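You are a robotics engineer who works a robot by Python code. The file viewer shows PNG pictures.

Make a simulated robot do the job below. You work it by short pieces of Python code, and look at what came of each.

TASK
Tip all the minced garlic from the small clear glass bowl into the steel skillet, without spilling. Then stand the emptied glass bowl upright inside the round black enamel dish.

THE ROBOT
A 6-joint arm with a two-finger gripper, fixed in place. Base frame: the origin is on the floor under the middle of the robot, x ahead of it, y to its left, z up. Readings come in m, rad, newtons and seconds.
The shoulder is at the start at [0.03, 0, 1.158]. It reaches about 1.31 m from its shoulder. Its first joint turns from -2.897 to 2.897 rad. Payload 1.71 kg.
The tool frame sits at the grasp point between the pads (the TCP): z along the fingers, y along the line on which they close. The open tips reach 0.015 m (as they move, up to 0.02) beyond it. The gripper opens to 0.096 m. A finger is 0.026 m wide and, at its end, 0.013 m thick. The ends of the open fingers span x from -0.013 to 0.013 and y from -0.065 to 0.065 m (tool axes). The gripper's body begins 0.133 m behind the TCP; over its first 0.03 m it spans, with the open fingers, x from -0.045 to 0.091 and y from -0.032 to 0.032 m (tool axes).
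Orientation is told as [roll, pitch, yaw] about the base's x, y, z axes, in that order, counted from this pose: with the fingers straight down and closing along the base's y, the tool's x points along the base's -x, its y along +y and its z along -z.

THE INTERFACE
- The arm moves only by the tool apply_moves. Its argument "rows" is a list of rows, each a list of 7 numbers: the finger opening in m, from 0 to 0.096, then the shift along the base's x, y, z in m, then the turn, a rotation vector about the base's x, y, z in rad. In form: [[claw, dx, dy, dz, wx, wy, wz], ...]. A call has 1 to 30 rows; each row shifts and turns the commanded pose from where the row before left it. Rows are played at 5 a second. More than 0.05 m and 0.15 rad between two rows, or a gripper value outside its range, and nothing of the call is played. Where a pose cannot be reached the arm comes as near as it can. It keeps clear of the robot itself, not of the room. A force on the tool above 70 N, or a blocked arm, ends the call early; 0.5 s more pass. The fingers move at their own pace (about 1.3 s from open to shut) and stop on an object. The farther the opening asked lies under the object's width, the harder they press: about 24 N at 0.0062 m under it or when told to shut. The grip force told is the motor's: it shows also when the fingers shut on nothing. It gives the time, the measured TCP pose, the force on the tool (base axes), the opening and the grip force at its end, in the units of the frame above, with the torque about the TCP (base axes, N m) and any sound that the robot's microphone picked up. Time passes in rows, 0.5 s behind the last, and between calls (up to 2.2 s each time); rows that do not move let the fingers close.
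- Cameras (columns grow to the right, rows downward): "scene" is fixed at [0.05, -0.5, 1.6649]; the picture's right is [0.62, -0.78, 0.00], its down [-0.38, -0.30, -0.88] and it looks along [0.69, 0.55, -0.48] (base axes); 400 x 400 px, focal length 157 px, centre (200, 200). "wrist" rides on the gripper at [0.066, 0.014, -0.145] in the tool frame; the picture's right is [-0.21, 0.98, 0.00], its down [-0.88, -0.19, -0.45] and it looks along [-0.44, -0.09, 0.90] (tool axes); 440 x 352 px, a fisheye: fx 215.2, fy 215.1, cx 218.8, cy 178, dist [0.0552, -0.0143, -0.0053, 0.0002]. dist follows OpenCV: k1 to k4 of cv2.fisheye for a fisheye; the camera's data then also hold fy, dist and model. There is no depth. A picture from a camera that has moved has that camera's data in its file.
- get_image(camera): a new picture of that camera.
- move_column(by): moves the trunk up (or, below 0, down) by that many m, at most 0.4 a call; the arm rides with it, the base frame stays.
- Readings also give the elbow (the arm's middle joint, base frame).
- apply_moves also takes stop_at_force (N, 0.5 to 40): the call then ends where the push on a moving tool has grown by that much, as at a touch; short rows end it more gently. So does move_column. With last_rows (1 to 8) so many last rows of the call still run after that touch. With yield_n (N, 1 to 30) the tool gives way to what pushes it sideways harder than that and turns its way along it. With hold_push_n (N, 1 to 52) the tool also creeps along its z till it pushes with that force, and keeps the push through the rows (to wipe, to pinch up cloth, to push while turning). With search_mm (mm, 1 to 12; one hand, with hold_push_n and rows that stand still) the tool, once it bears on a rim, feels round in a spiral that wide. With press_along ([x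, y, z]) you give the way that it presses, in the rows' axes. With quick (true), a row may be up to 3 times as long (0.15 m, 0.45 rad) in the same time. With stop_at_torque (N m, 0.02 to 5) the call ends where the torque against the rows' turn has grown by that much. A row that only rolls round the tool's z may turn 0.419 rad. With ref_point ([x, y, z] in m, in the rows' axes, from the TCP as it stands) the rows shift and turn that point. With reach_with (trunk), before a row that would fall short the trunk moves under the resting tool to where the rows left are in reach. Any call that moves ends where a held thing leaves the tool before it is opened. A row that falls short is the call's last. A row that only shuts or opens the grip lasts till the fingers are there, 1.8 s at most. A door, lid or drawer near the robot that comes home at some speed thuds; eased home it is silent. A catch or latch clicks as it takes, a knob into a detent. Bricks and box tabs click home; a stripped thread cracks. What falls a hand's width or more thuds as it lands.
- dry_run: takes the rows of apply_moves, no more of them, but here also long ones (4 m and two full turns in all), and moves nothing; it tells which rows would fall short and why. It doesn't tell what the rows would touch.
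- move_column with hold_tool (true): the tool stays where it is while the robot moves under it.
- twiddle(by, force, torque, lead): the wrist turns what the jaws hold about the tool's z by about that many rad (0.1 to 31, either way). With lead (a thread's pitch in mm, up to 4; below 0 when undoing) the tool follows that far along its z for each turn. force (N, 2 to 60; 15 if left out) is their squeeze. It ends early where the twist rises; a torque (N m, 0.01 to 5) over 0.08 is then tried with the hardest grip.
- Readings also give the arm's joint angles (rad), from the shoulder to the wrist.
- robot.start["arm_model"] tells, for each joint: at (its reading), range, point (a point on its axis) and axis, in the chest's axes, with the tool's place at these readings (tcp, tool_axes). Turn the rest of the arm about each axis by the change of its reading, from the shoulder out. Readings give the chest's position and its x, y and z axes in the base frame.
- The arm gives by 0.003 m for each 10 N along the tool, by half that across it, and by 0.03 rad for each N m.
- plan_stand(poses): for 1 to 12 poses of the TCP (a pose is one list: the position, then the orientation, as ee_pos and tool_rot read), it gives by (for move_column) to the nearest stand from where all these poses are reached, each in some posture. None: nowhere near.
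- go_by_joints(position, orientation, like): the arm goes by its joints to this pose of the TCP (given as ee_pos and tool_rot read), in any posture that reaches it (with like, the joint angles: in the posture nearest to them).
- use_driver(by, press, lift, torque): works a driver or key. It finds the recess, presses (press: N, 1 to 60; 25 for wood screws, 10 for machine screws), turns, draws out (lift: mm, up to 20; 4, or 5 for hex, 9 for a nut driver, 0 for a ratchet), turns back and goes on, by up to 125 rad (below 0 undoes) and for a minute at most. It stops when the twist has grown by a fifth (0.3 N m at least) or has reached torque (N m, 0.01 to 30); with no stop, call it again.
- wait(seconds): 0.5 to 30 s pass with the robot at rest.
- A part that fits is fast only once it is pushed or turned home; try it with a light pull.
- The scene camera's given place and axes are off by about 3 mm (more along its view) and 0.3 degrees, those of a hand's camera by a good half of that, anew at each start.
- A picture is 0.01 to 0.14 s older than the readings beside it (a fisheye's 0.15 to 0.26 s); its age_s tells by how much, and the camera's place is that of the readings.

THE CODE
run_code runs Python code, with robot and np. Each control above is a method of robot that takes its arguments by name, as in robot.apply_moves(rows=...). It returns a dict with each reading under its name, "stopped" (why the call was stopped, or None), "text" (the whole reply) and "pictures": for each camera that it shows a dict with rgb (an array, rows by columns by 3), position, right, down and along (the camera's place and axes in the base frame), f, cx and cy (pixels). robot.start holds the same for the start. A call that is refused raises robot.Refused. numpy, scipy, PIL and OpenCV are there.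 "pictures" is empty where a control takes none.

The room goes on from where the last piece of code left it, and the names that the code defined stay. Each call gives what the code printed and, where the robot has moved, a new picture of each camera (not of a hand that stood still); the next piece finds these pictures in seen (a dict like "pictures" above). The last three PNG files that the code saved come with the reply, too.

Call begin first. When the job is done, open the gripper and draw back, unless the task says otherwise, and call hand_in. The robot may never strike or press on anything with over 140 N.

Request:
begin()

```text
The code runs in /workdir/runs/start0.
clock: 0.0
ee_pos: [0.4614, -0.3626, 1.3168]
tool_rot: [-0.002, 0.002, -0.001]
force: [0.4, -0.6, 0.4]
torque: [-0.01, 0.0, 0.01]
opening: 0.0961
gripper_force: 0.0
joint angles: [0.726, -0.017, 0.0, 1.749, 0.009, 1.559, -0.726]
elbow: [0.0251, 0.0081, 1.6588]
trunk travel left (down, up): [-0.325, 0.065]
chest position: [0.0177, 0.0007, 1.1564]
chest axes: [[0.9999, -0.0002, -0.0156], [0.0002, 1.0, 0.0], [0.0156, 0.0, 0.9999]]
at 0 s; pictures: scene, wrist
```

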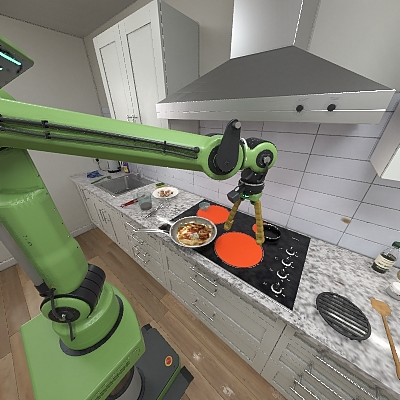

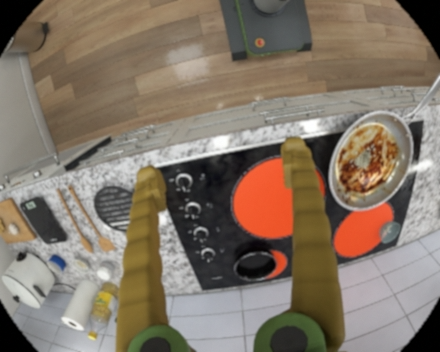

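```python
from PIL import Image
import cv2
print(robot.start.keys())
for k,v in robot.start['pictures'].items():
    print(k,{a:b for a,b in v.items() if a!='rgb'})
print(robot.start['arm_model'])
def save(img,name,box=None,s=3):
    im=Image.fromarray(np.asarray(img).astype(np.uint8))
    if box: im=im.crop(box)
    im=im.resize((int(im.width*s),int(im.height*s)),Image.BICUBIC)
    im.save(name)
P0=robot.start['pictures']
save(P0['scene']['rgb'],'a.png',(80,140,330,320),5)
save(P0['wrist']['rgb'],'b.png',None,3)
```

```text
dict_keys(['stopped', 'text', 'clock', 'ee_pos', 'tool_rot', 'force', 'torque', 'opening', 'gripper_force', 'joint angles', 'elbow', 'trunk travel left (down, up)', 'chest position', 'chest axes', 'pictures', 'arm_model'])
scene {'position': array([ 0.05  , -0.5   ,  1.6649]), 'right': array([ 0.6228, -0.7824,  0.    ]), 'down': array([-0.3768, -0.2999, -0.8764]), 'along': array([ 0.6857,  0.5458, -0.4816]), 'f': 157.3, 'cx': 200.0, 'cy': 200.0, 'age_s': 0.044}
wrist {'position': array([ 0.3969, -0.3483,  1.4623]), 'right': array([ 0.2082,  0.9781, -0.0027]), 'down': array([ 0.8768, -0.1855,  0.4435]), 'along': array([ 0.4332, -0.0946, -0.8962]), 'f': 215.2, 'cx': 218.8, 'cy': 178.0, 'fy': 215.1, 'dist': array([ 0.0552, -0.0143, -0.0053,  0.0002]), 'model': 'fisheye', 'age_s': 0.184}
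{'at': [0.72606, -0.0171, 0.0, 1.74795, 0.00873, 1.5591, -0.72571], 'range': [[-2.86234, 2.86234], [-0.90757, 1.46608], [0.0, 0.0], [0.48869, 2.9147], [-2.86234, 2.86234], [-2.00713, 2.00713], [-3.00197, 3.00197]], 'point': [[0.0147, 0.0, -0.1774], [0.0119, 0.0, 0.0006], [0.0077, 0.0017, 0.1503], [-0.0022, 0.0057, 0.4996], [0.3382, -0.2955, 0.4237], [0.4129, -0.3619, 0.4248], [0.4149, -0.362, 0.3599]], 'axis': [[0.0156, 0.0, -0.9999], [0.0, 0.0, 0.0], [0.0, 0.0, 0.0], [0.0, 0.0, 0.0], [0.7477, -0.664, 0.0117], [0.6637, 0.7477, 0.0191], [0.0301, -0.0012, -0.9996]], 'slides': [False, False, False, False, False, False, False], 'tcp': [0.4205, -0.3622, 0.173], 'tool_axes': [[-0.9996, 0.0004, -0.0301], [0.0005, 1.0, -0.0012], [0.0301, -0.0012, -0.9996]]}
at 0 s; pictures: a.png, b.png
```

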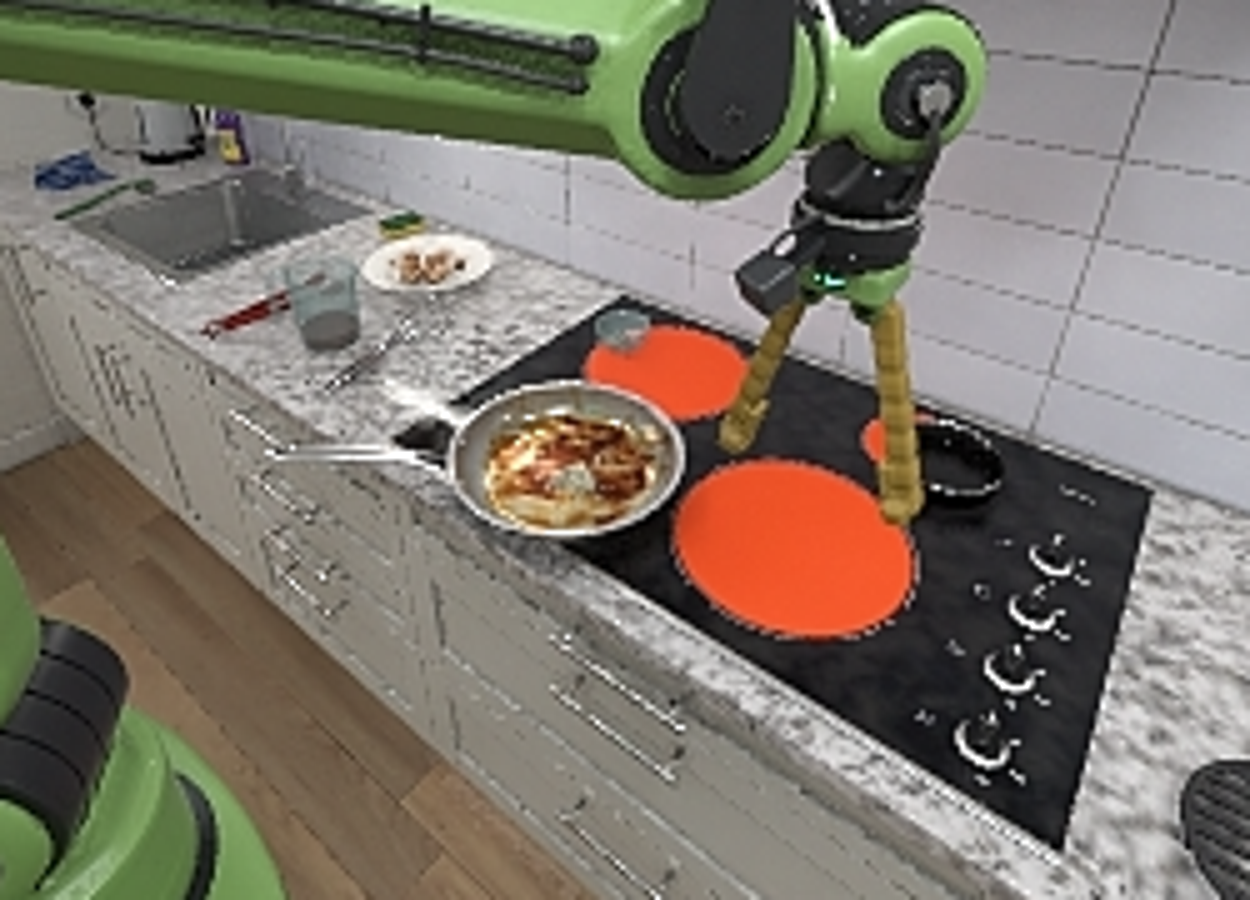

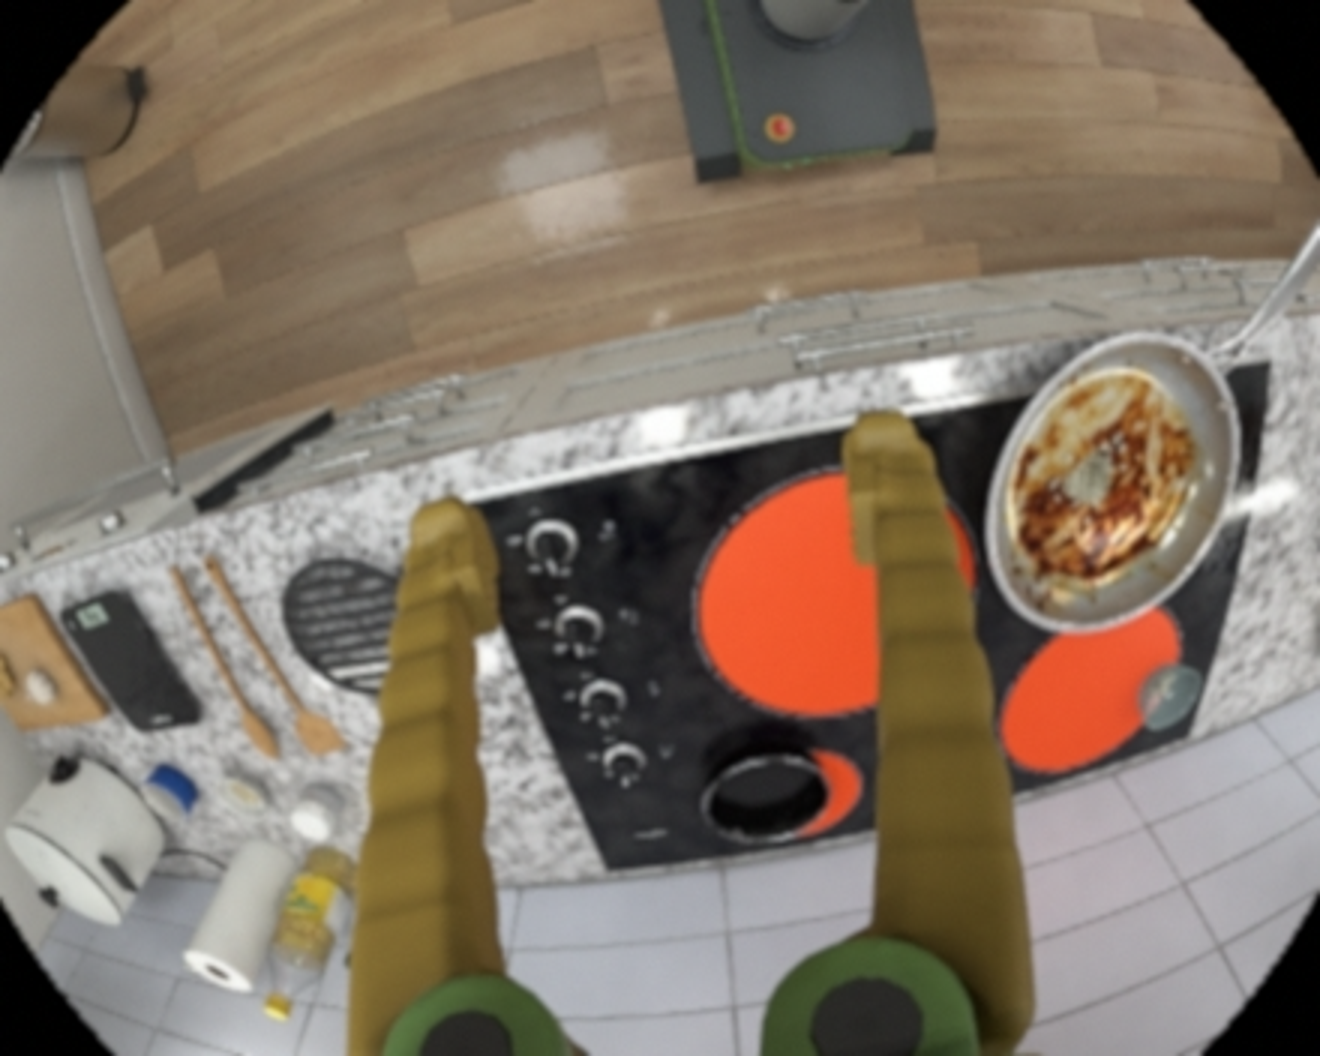

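```python
from scipy.spatial.transform import Rotation as Rot
def ray(c,u,v):
    if c.get('model')=='fisheye':
        K=np.array([[c['f'],0,c['cx']],[0,c['fy'],c['cy']],[0,0,1]])
        x=(u-c['cx'])/c['f']; y=(v-c['cy'])/c['fy']
        rd=np.hypot(x,y); th=rd; k=c['dist']
        for i in range(30):
            th=rd/(1+k[0]*th**2+k[1]*th**4+k[2]*th**6+k[3]*th**8)
        s=np.sin(th)/max(rd,1e-9)
        d=np.array([x*s,y*s,np.cos(th)])
    else:
        d=np.array([(u-c['cx'])/c['f'],(v-c['cy'])/c['f'],1.])
    w=d[0]*np.array(c['right'])+d[1]*np.array(c['down'])+d[2]*np.array(c['along'])
    return np.array(c['position']),w/np.linalg.norm(w)
def proj(c,P):
    P=np.atleast_2d(P)-np.array(c['position'])
    x=P@np.array(c['right']);y=P@np.array(c['down']);z=P@np.array(c['along'])
    if c.get('model')=='fisheye':
        r=np.hypot(x,y); th=np.arctan2(r,z);k=c['dist']
        rd=th*(1+k[0]*th**2+k[1]*th**4+k[2]*th**6+k[3]*th**8)
        return np.stack([c['cx']+c['f']*rd*x/np.maximum(r,1e-9),c['cy']+c['fy']*rd*y/np.maximum(r,1e-9)],1)
    return np.stack([c['cx']+c['f']*x/z,c['cy']+c['f']*y/z],1)
def tri(*rs):
    A=np.zeros((3,3));b=np.zeros(3)
    for o,d in rs:
        M=np.eye(3)-np.outer(d,d);A+=M;b+=M@o
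    p=np.linalg.solve(A,b)
    return p,[float(np.linalg.norm(np.cross(p-o,d))) for o,d in rs]
def onz(c,u,v,z):
    o,d=ray(c,u,v);return o+d*(z-o[2])/d[2]
np.set_printoptions(precision=4,suppress=True)
S=P0['scene'];W=P0['wrist']
def s(u,v): return ray(S,80+u/5-.5,140+v/5-.5)
def w(u,v): return ray(W,u/3-.5,v/3-.5)
for n,a,b in [('bowl',(622,328),(1170,697)),('dish',(950,457),(765,797)),('pan',(565,458),(1115,482)),('pan mid',(572,480),(1093,475)),('hob fr',(1060,848),(470,503)),('hob br',(1152,490),(610,868)),('hob bl',(625,296),(1192,738)),('knob',(985,738),(550,545))]:
    print(n,tri(s(*a),w(*b)))
```

```text
bowl (array([1.1138, 0.2967, 0.8733]), [0.003930239375899521, 0.0039302393758992235])
dish (array([ 0.9805, -0.3509,  0.9768]), [0.0019374833517150076, 0.0019374833517150092])
pan (array([0.685 , 0.0656, 0.9456]), [0.00762437165286688, 0.007624371652867048])
pan mid (array([0.6928, 0.0626, 0.9049]), [0.004977284228726327, 0.004977284228726357])
hob fr (array([ 0.5971, -0.5799,  0.9037]), [0.0027718585028931905, 0.0027718585028931996])
hob br (array([ 1.1439, -0.5765,  0.9301]), [0.0018505757931563485, 0.0018505757931560744])
hob bl (array([1.2294, 0.3776, 0.8747]), [0.0013107382530779237, 0.0013107382530785465])
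knob (array([ 0.6382, -0.5017,  0.9376]), [0.0016213846085786476, 0.0016213846085785808])
at 0 s; pictures: none, as the robot has not moved
```

```python
R0=np.diag([-1.,1,-1])
def Rof(rpy): return Rot.from_euler('xyz',rpy).as_matrix()@R0
def rpyof(R): return Rot.from_matrix(R@R0.T).as_euler('xyz')
cur={'p':np.array(robot.start['ee_pos']),'R':Rof(robot.start['tool_rot']),'g':0.096}
last=robot.start
def mkrows(p,R=None,g=None,step=0.03,astep=0.1,p0=None,Rs=None):
    p0=cur['p'] if p0 is None else p0; Rs=cur['R'] if Rs is None else Rs
    R=Rs if R is None else R; g=cur['g'] if g is None else g
    d=np.array(p)-p0; rv=Rot.from_matrix(R@Rs.T).as_rotvec()
    n=int(max(1,np.ceil(np.linalg.norm(d)/step),np.ceil(np.linalg.norm(rv)/astep)))
    return [[g,*(d/n),*(rv/n)] for i in range(n)]
def show(r):
    print('t',r['clock'],'pos',r['ee_pos'],'rot',r['tool_rot'],'F',r['force'],'T',r['torque'],'open',r['opening'],'gf',r['gripper_force'],'stop',r['stopped'],'\n  j',r['joint angles'],'elbow',r['elbow'],'trunk',r['trunk travel left (down, up)'])
def play(rows,**kw):
    global last
    rows=[[float(x) for x in r] for r in rows]
    for i in range(0,len(rows),30):
        ch=rows[i:i+30]
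        r=robot.apply_moves(rows=ch,**kw); last=r
        for q in ch:
            cur['p']=cur['p']+np.array(q[1:4]);cur['R']=Rot.from_rotvec(q[4:7]).as_matrix()@cur['R'];cur['g']=q[0]
        if r['stopped'] or np.linalg.norm(np.array(r['ee_pos'])-cur['p'])>0.006:
            print('!!',r['text'])
            cur['p']=np.array(r['ee_pos']);cur['R']=Rof(r['tool_rot'])
            break
    show(r)
    return r
def go(p,R=None,g=None,step=0.03,astep=0.1,**kw):
    return play(mkrows(p,R,g,step,astep),**kw)
def pic(c='wrist'):
    return robot.get_image(camera=c)['pictures'][c]
V={}
r=go([0.50,-0.30,1.18],Rof([0,0,0]))
print(r['text'])
V['a']=pic()
r=go([0.62,0.0,1.15])
V['b']=pic()
save(V['a']['rgb'],'a.png');save(V['b']['rgb'],'b.png')
```

```text
t 2.3 pos [0.499, -0.2995, 1.1813] rot [0.001, -0.002, -0.002] F [0.3, 0.4, -0.3] T [-0.04, 0.03, 0.0] open 0.0961 gf 0.2 stop None 
  j [0.59, 0.059, 0.0, 2.056, 0.01, 1.557, -0.588] elbow [0.0553, -0.0182, 1.6555] trunk [-0.325, 0.065]
clock: 2.3
ee_pos: [0.499, -0.2995, 1.1813]
tool_rot: [0.001, -0.002, -0.002]
force: [0.3, 0.4, -0.3]
torque: [-0.04, 0.03, 0.0]
opening: 0.0961
gripper_force: 0.2
joint angles: [0.59, 0.059, 0.0, 2.056, 0.01, 1.557, -0.588]
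elbow: [0.0553, -0.0182, 1.6555]
joints allow a turn about the tool's z of: [3.491, -2.443]
trunk travel left (down, up): [-0.325, 0.065]
chest position: [0.0178, 0.0006, 1.1564]
chest axes: [[0.9999, -0.0002, -0.0156], [0.0002, 1.0, 0.0], [0.0156, 0.0, 0.9999]]
t 5.0 pos [0.6176, -0.0006, 1.1512] rot [-0.005, 0.0, -0.001] F [0.5, 1.0, 0.2] T [0.01, 0.03, -0.01] open 0.0961 gf 0.0 stop None 
  j [-0.002, 0.145, 0.0, 2.119, -0.003, 1.555, 0.003] elbow [0.1033, 0.0021, 1.6518] trunk [-0.325, 0.065]
at 5 s; pictures: scene, wrist, a.png, b.png
```

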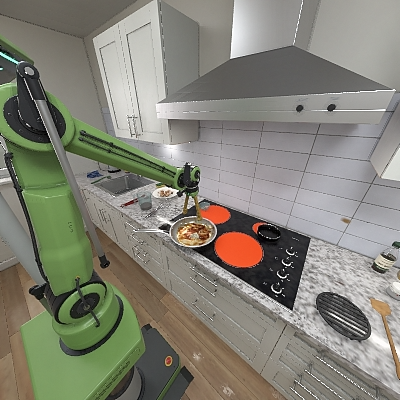

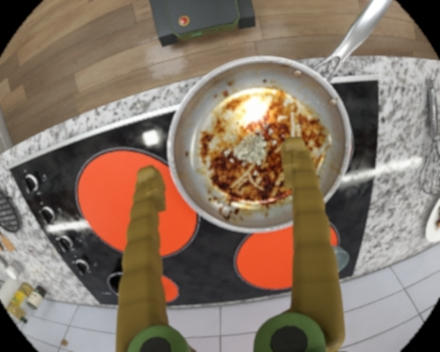

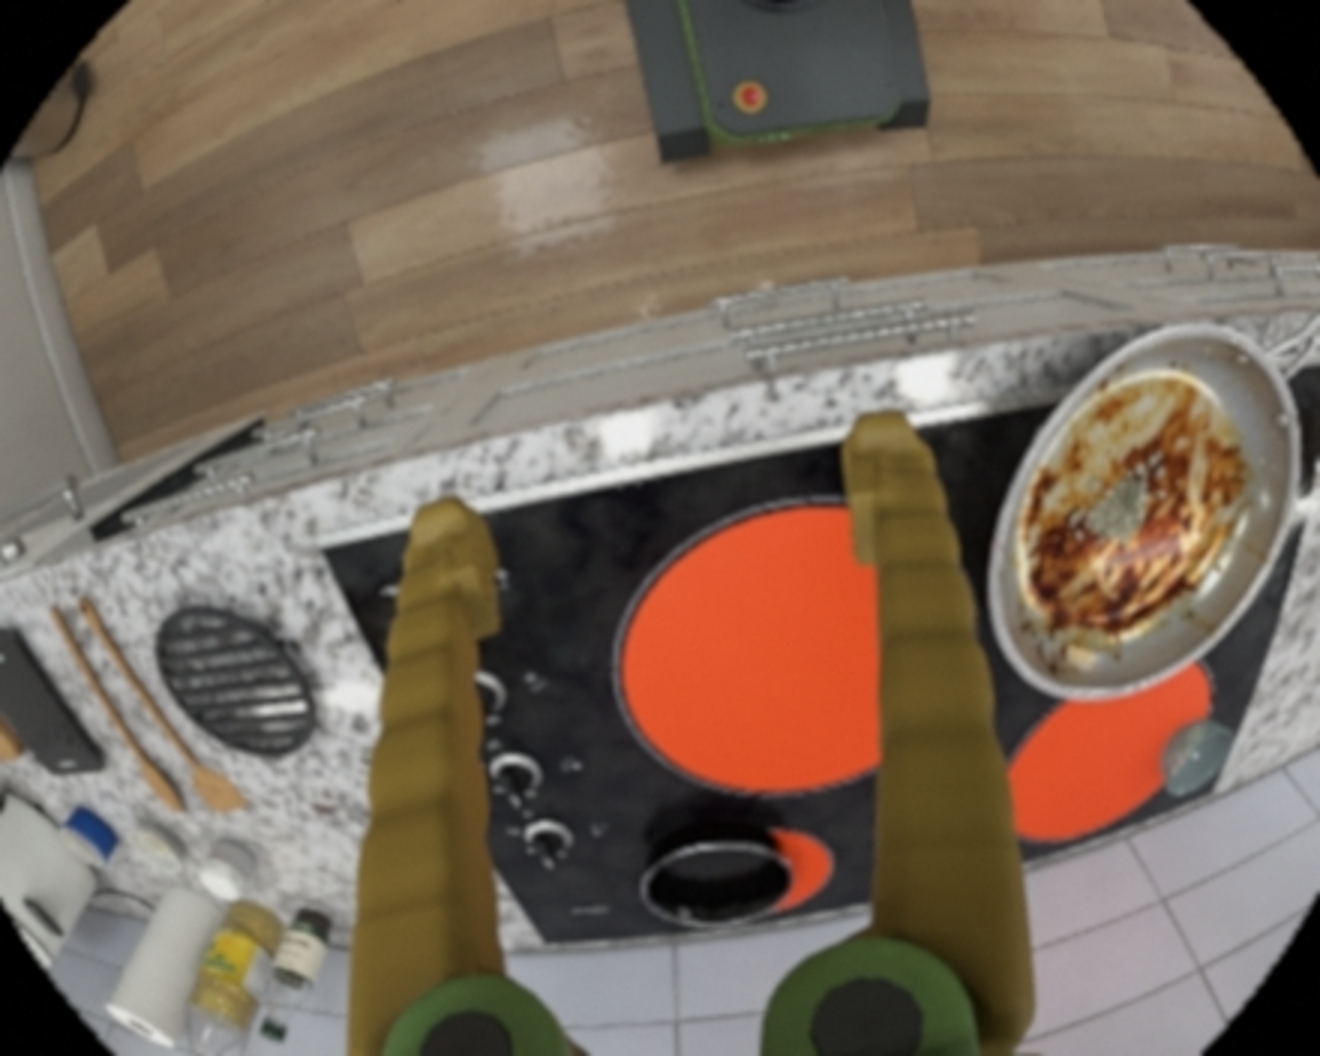

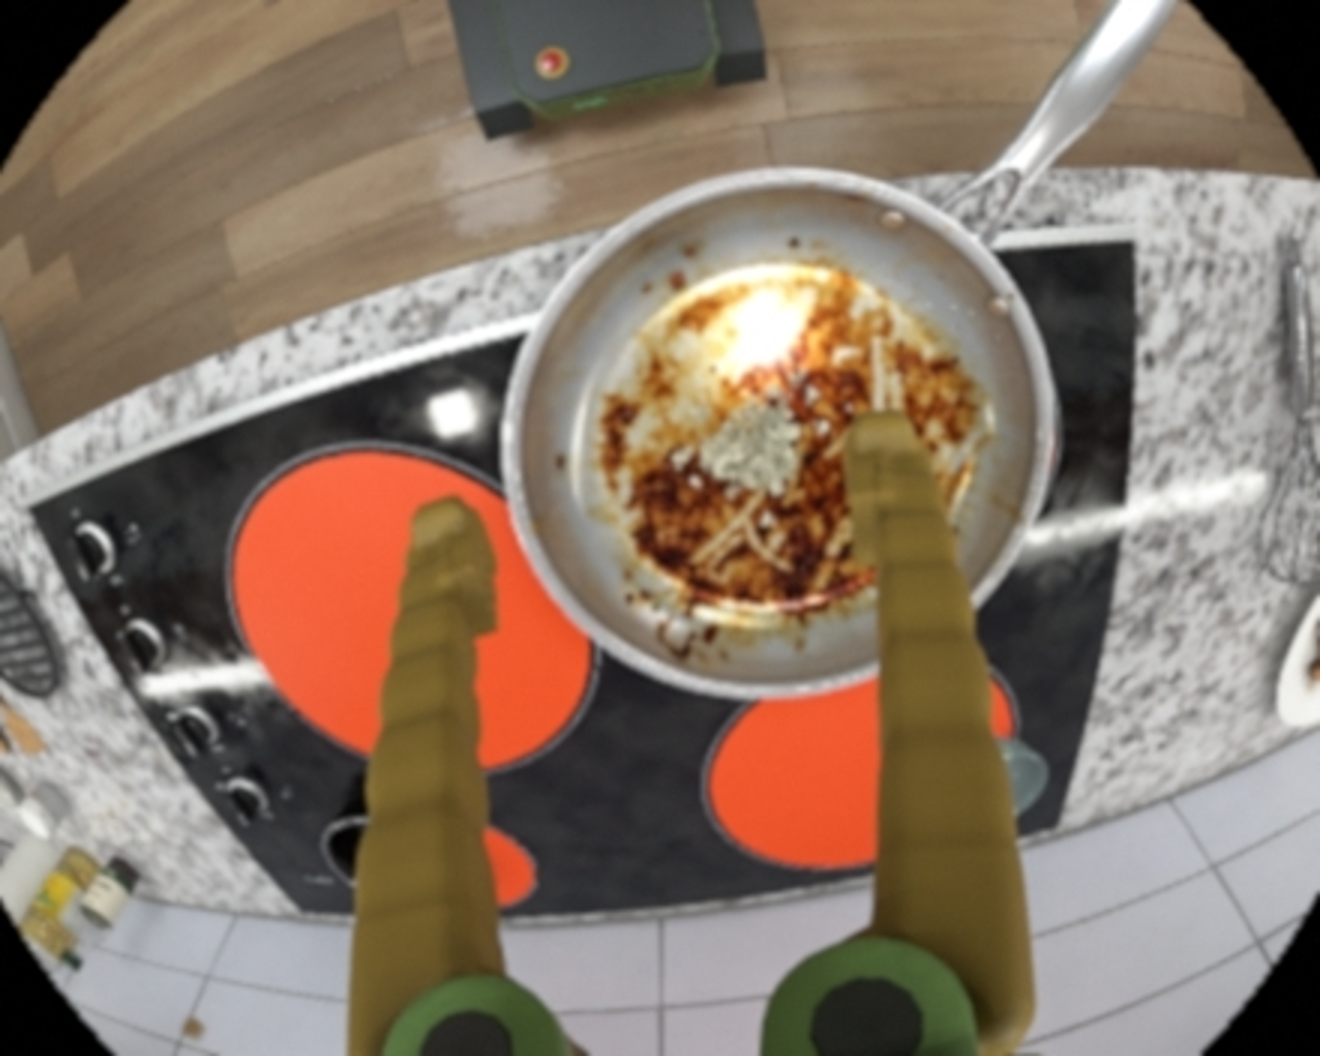

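```python
r=go([0.86,0.22,1.10])
V['c']=pic()
r=go([0.97,0.24,1.06])
V['d']=pic()
save(V['c']['rgb'],'a.png');save(V['d']['rgb'],'b.png')
```

```text
t 7.7 pos [0.8586, 0.2199, 1.1019] rot [0.0, 0.0, 0.0] F [-0.7, 0.5, 0.1] T [-0.01, 0.03, 0.0] open 0.0961 gf 0.0 stop None 
  j [-0.267, 0.675, 0.0, 1.972, -0.005, 1.555, 0.267] elbow [0.3326, 0.0812, 1.5494] trunk [-0.325, 0.065]
t 9.7 pos [0.9673, 0.2412, 1.0627] rot [0.0, -0.002, 0.0] F [-1.3, 0.4, 0.2] T [0.0, 0.01, 0.01] open 0.0961 gf 0.2 stop None 
  j [-0.258, 0.941, 0.0, 1.838, -0.003, 1.553, 0.258] elbow [0.4213, 0.103, 1.4511] trunk [-0.325, 0.065]
at 10 s; pictures: scene, wrist, a.png, b.png
```

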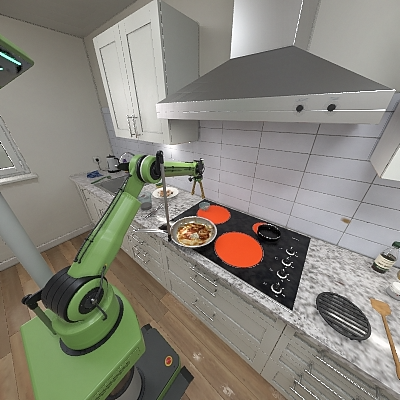

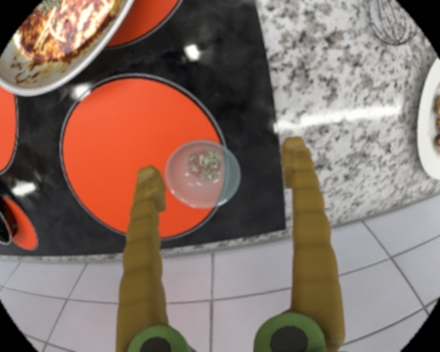

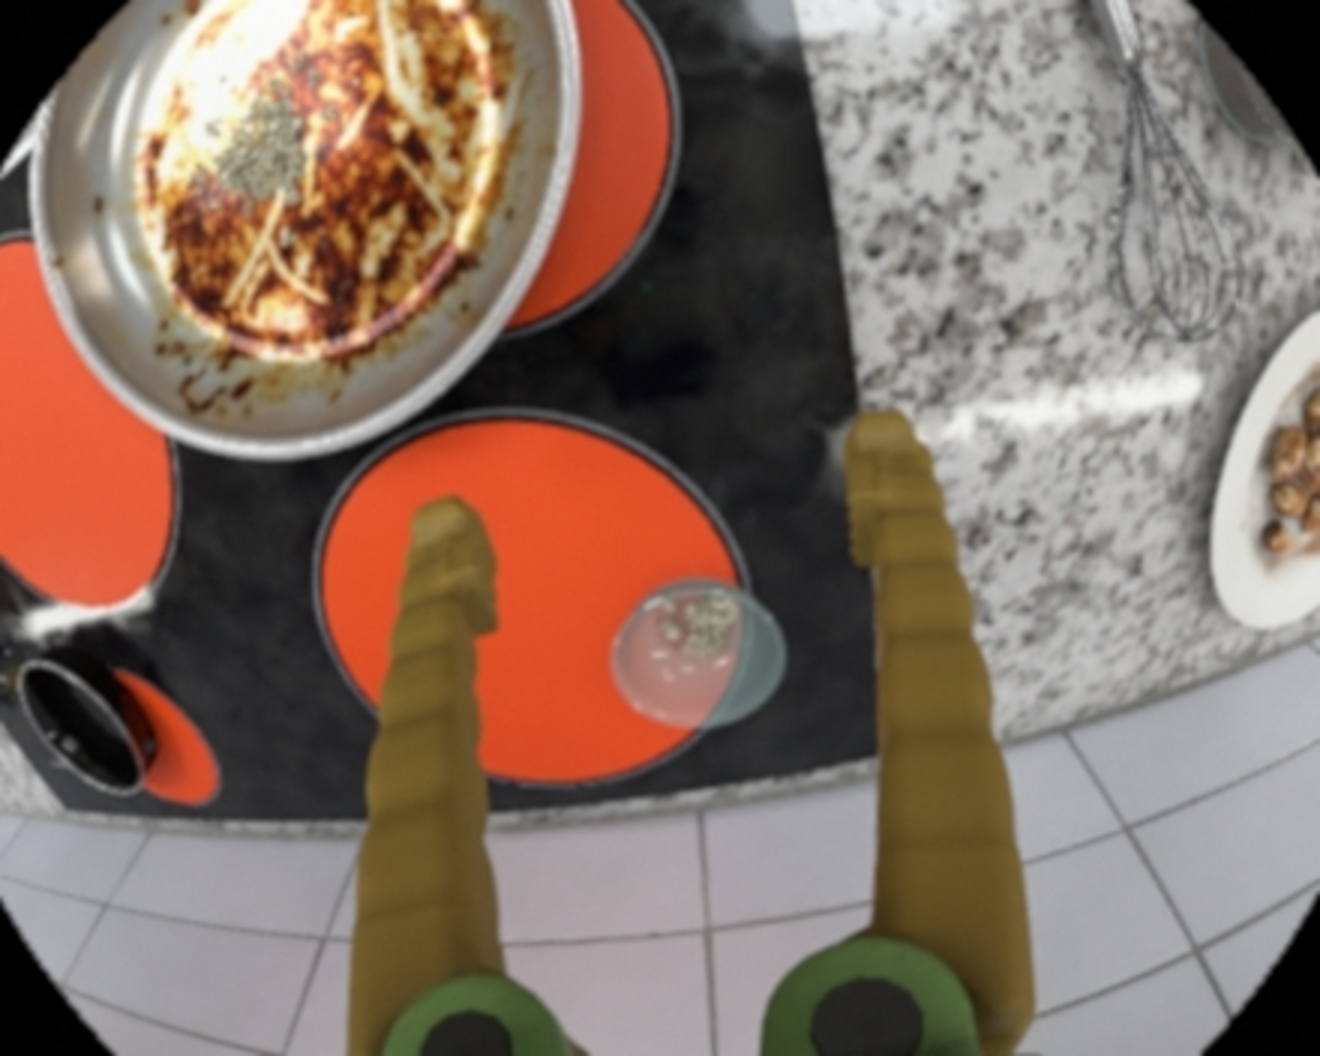

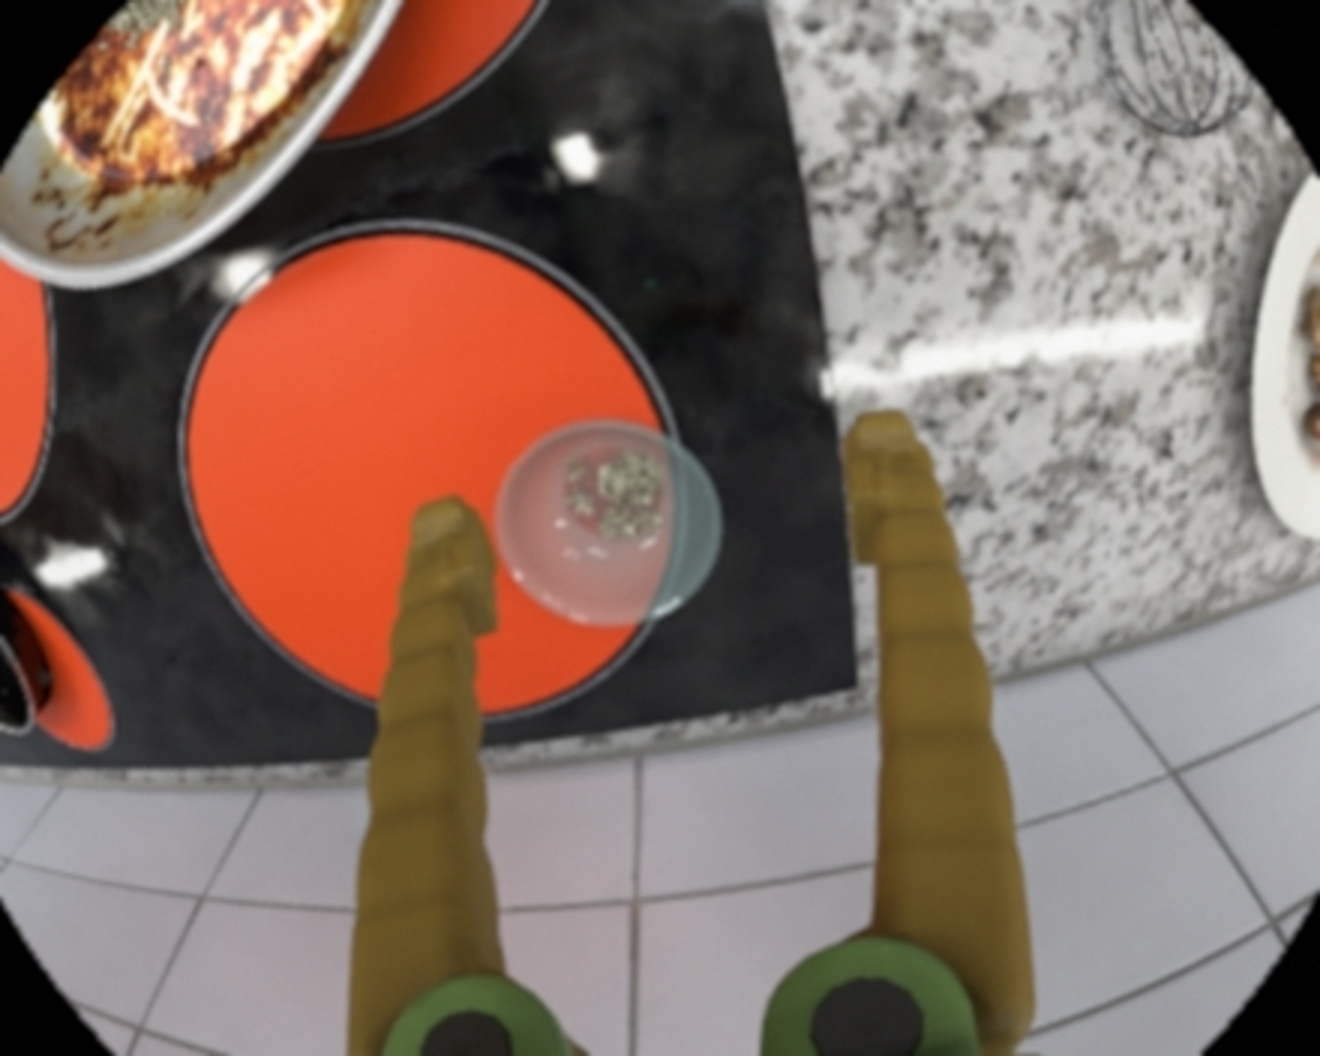

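```python
from scipy.optimize import least_squares
def rw(k,u,v,s=3): return ray(V[k],u/s-.5,v/s-.5)
def fitcirc(obs,x0,s=3):
    def res(x):
        out=[]
        for k,pts in obs.items():
            for u,v in pts:
                o,d=rw(k,u,v,s);p=o+d*(x[2]-o[2])/d[2]
                out.append(np.hypot(p[0]-x[0],p[1]-x[1])-x[3])
        return out
    f=least_squares(res,x0);return f.x,np.round(f.fun*1000,1)
print('bowl',fitcirc({'c':[(611,658),(787,655),(700,728),(640,707),(760,707),(635,607),(765,607)],'d':[(496,520),(723,522),(610,419),(612,627),(530,447),(690,447),(530,595),(690,597)]},[1.03,.24,.95,.04]))
print('burner',fitcirc({'c':[(322,580),(500,420),(570,781),(738,590),(380,465),(660,470)],'d':[(188,440),(400,235),(480,711),(600,320),(260,285),(260,620),(600,662)]},[1.0,.15,.91,.1]))
print('pan',fitcirc({'b':[(502,440),(790,168),(1060,430),(780,699),(580,260),(590,640)],'c':[(30,180),(275,462),(581,100),(490,348),(100,378)],'a':[(988,590),(1095,699),(1299,440),(1210,323)]},[.69,.06,.96,.13]))
print('hob corner',tri(rw('c',878,755),rw('d',857,686),rw('b',1058,825)))
print('spot',tri(rw('c',647,287),rw('d',651,284)))
print('garlic',tri(rw('c',700,620),rw('d',615,495)))
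print('pan garlic',tri(rw('c',265,155),rw('b',755,447),rw('a',1120,507)))
save(V['d']['rgb'],'a.png',(150,125,260,225),10)
save(V['c']['rgb'],'b.png',(180,170,290,270),10)
```

```text
bowl (array([1.019 , 0.2094, 0.9544, 0.0504]), array([-1.2,  0.8,  0.3, -3.4,  1.2,  1.2,  1.4,  1. , -2.1, -1. ,  1.4,
       -0.1, -0.4,  1.8, -1.1]))
burner (array([1.0026, 0.103 , 0.9174, 0.1365]), array([-0.3,  1.3,  0.7,  0.2, -1. ,  1.9,  1. , -1.8,  0.2, -0. , -0.7,
        0.3, -1.8]))
pan (array([0.6902, 0.0611, 0.9644, 0.1619]), array([-0.1, -1.5,  4.4,  1.4, -1.3,  2.1,  0. ,  1. , -2.4, -0.5, -0.9,
        0.9, -3.5, -1.3,  1.7]))
hob corner (array([1.1632, 0.321 , 0.9201]), [0.0011532425824895161, 0.0022280819532527977, 0.0010825075453840985])
spot (array([0.8326, 0.2504, 1.4385]), [0.05447227618108437, 0.05447227618108402])
garlic (array([1.0189, 0.2107, 0.9135]), [0.0027790677609589765, 0.002779067760959056])
pan garlic (array([0.688 , 0.045 , 0.9167]), [0.002592546224961627, 0.0009641939811909082, 0.0032018251094790176])
at 10 s; pictures: a.png, b.png
```

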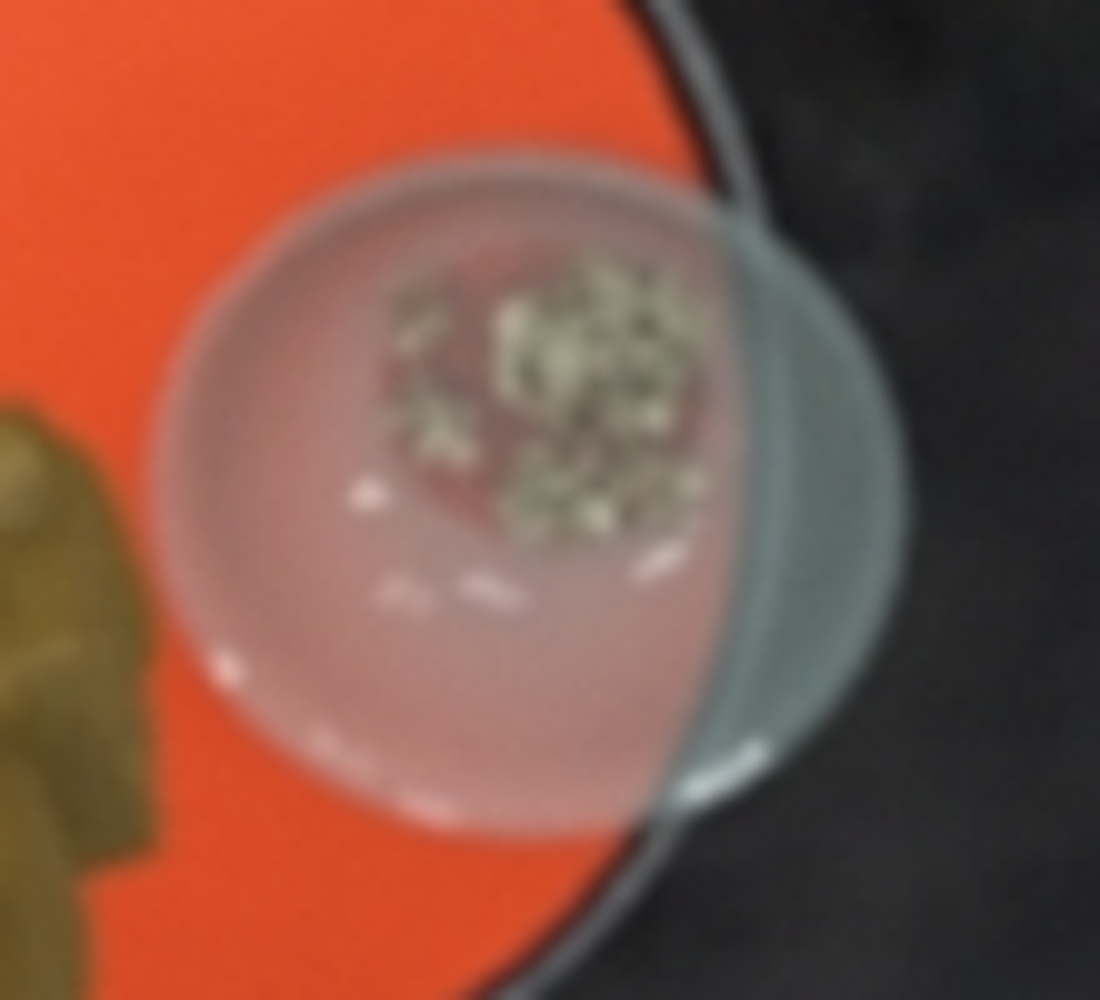

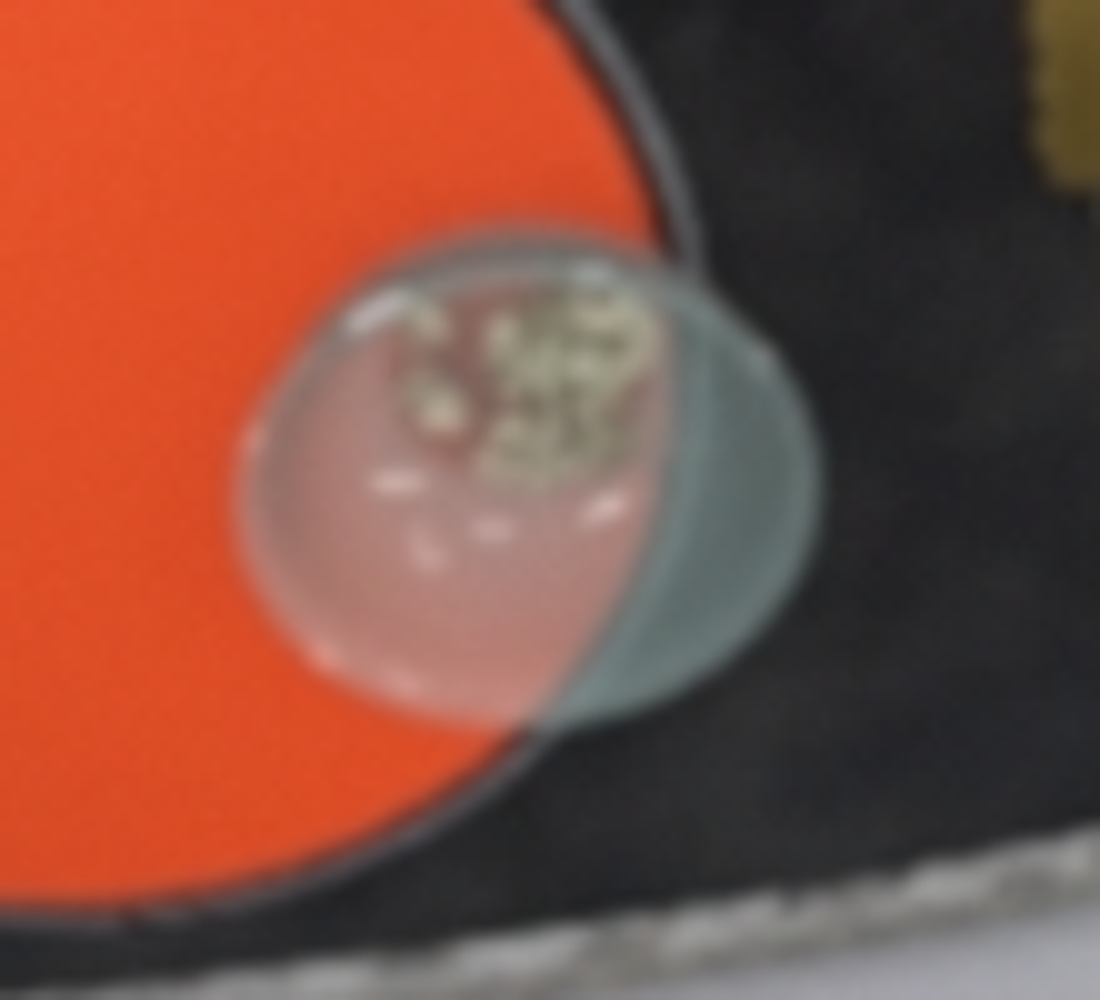

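```python
r=go([1.02,0.21,1.02])
V['e']=pic()
r=go([0.93,0.19,1.01],Rof([0,-0.6,0]))
V['f']=pic()
r=go([0.90,0.0,1.10],Rof([0,0,0]))
r=go([0.90,-0.32,1.10],Rof([0,0,0]))
V['g']=pic()
r=go([0.99,-0.34,1.07],Rof([0,0,0]))
V['h']=pic()
save(V['e']['rgb'],'a.png');save(V['f']['rgb'],'b.png')
save(np.hstack([V['g']['rgb'][90:290,110:330],V['h']['rgb'][60:260,110:330]]),'c.png',None,4)
```

```text
t 10.9 pos [1.0162, 0.2076, 1.022] rot [0.002, 0.0, 0.0] F [0.1, -0.4, -0.3] T [0.05, 0.02, 0.0] open 0.0961 gf 0.1 stop None 
  j [-0.213, 1.073, 0.0, 1.803, -0.002, 1.555, 0.213] elbow [0.4602, 0.0928, 1.3962] trunk [-0.325, 0.065]
t 12.6 pos [0.929, 0.1911, 1.0111] rot [0.002, -0.605, 0.003] F [-0.6, -0.2, -0.6] T [-0.02, 0.05, -0.01] open 0.0961 gf 0.1 stop None 
  j [-0.253, 0.695, 0.0, 2.309, -0.175, 0.972, 0.305] elbow [0.3387, 0.0771, 1.544] trunk [-0.325, 0.065]
t 15.3 pos [0.8994, 0.0019, 1.102] rot [0.002, -0.004, 0.0] F [0.0, -0.1, -0.3] T [0.0, 0.03, 0.0] open 0.0961 gf 0.0 stop None 
  j [-0.002, 0.696, 0.0, 1.955, 0.003, 1.553, 0.002] elbow [0.3511, -0.0009, 1.5393] trunk [-0.325, 0.065]
t 18.7 pos [0.8969, -0.3189, 1.104] rot [0.002, -0.004, 0.0] F [0.2, 0.6, -0.6] T [0.01, 0.0, -0.02] open 0.0961 gf 0.0 stop None 
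  j [0.363, 0.812, 0.0, 1.864, 0.009, 1.555, -0.363] elbow [0.3672, -0.128, 1.5023] trunk [-0.325, 0.065]
t 20.0 pos [0.9866, -0.3398, 1.0717] rot [0.002, -0.002, 0.0] F [-0.1, 0.1, -0.7] T [0.03, 0.0, -0.02] open 0.0961 gf 0.0 stop None 
  j [0.349, 1.07, 0.0, 1.698, 0.009, 1.557, -0.349] elbow [0.4402, -0.1484, 1.398] trunk [-0.325, 0.065]
at 20 s; pictures: scene, wrist, a.png, b.png, c.png
```

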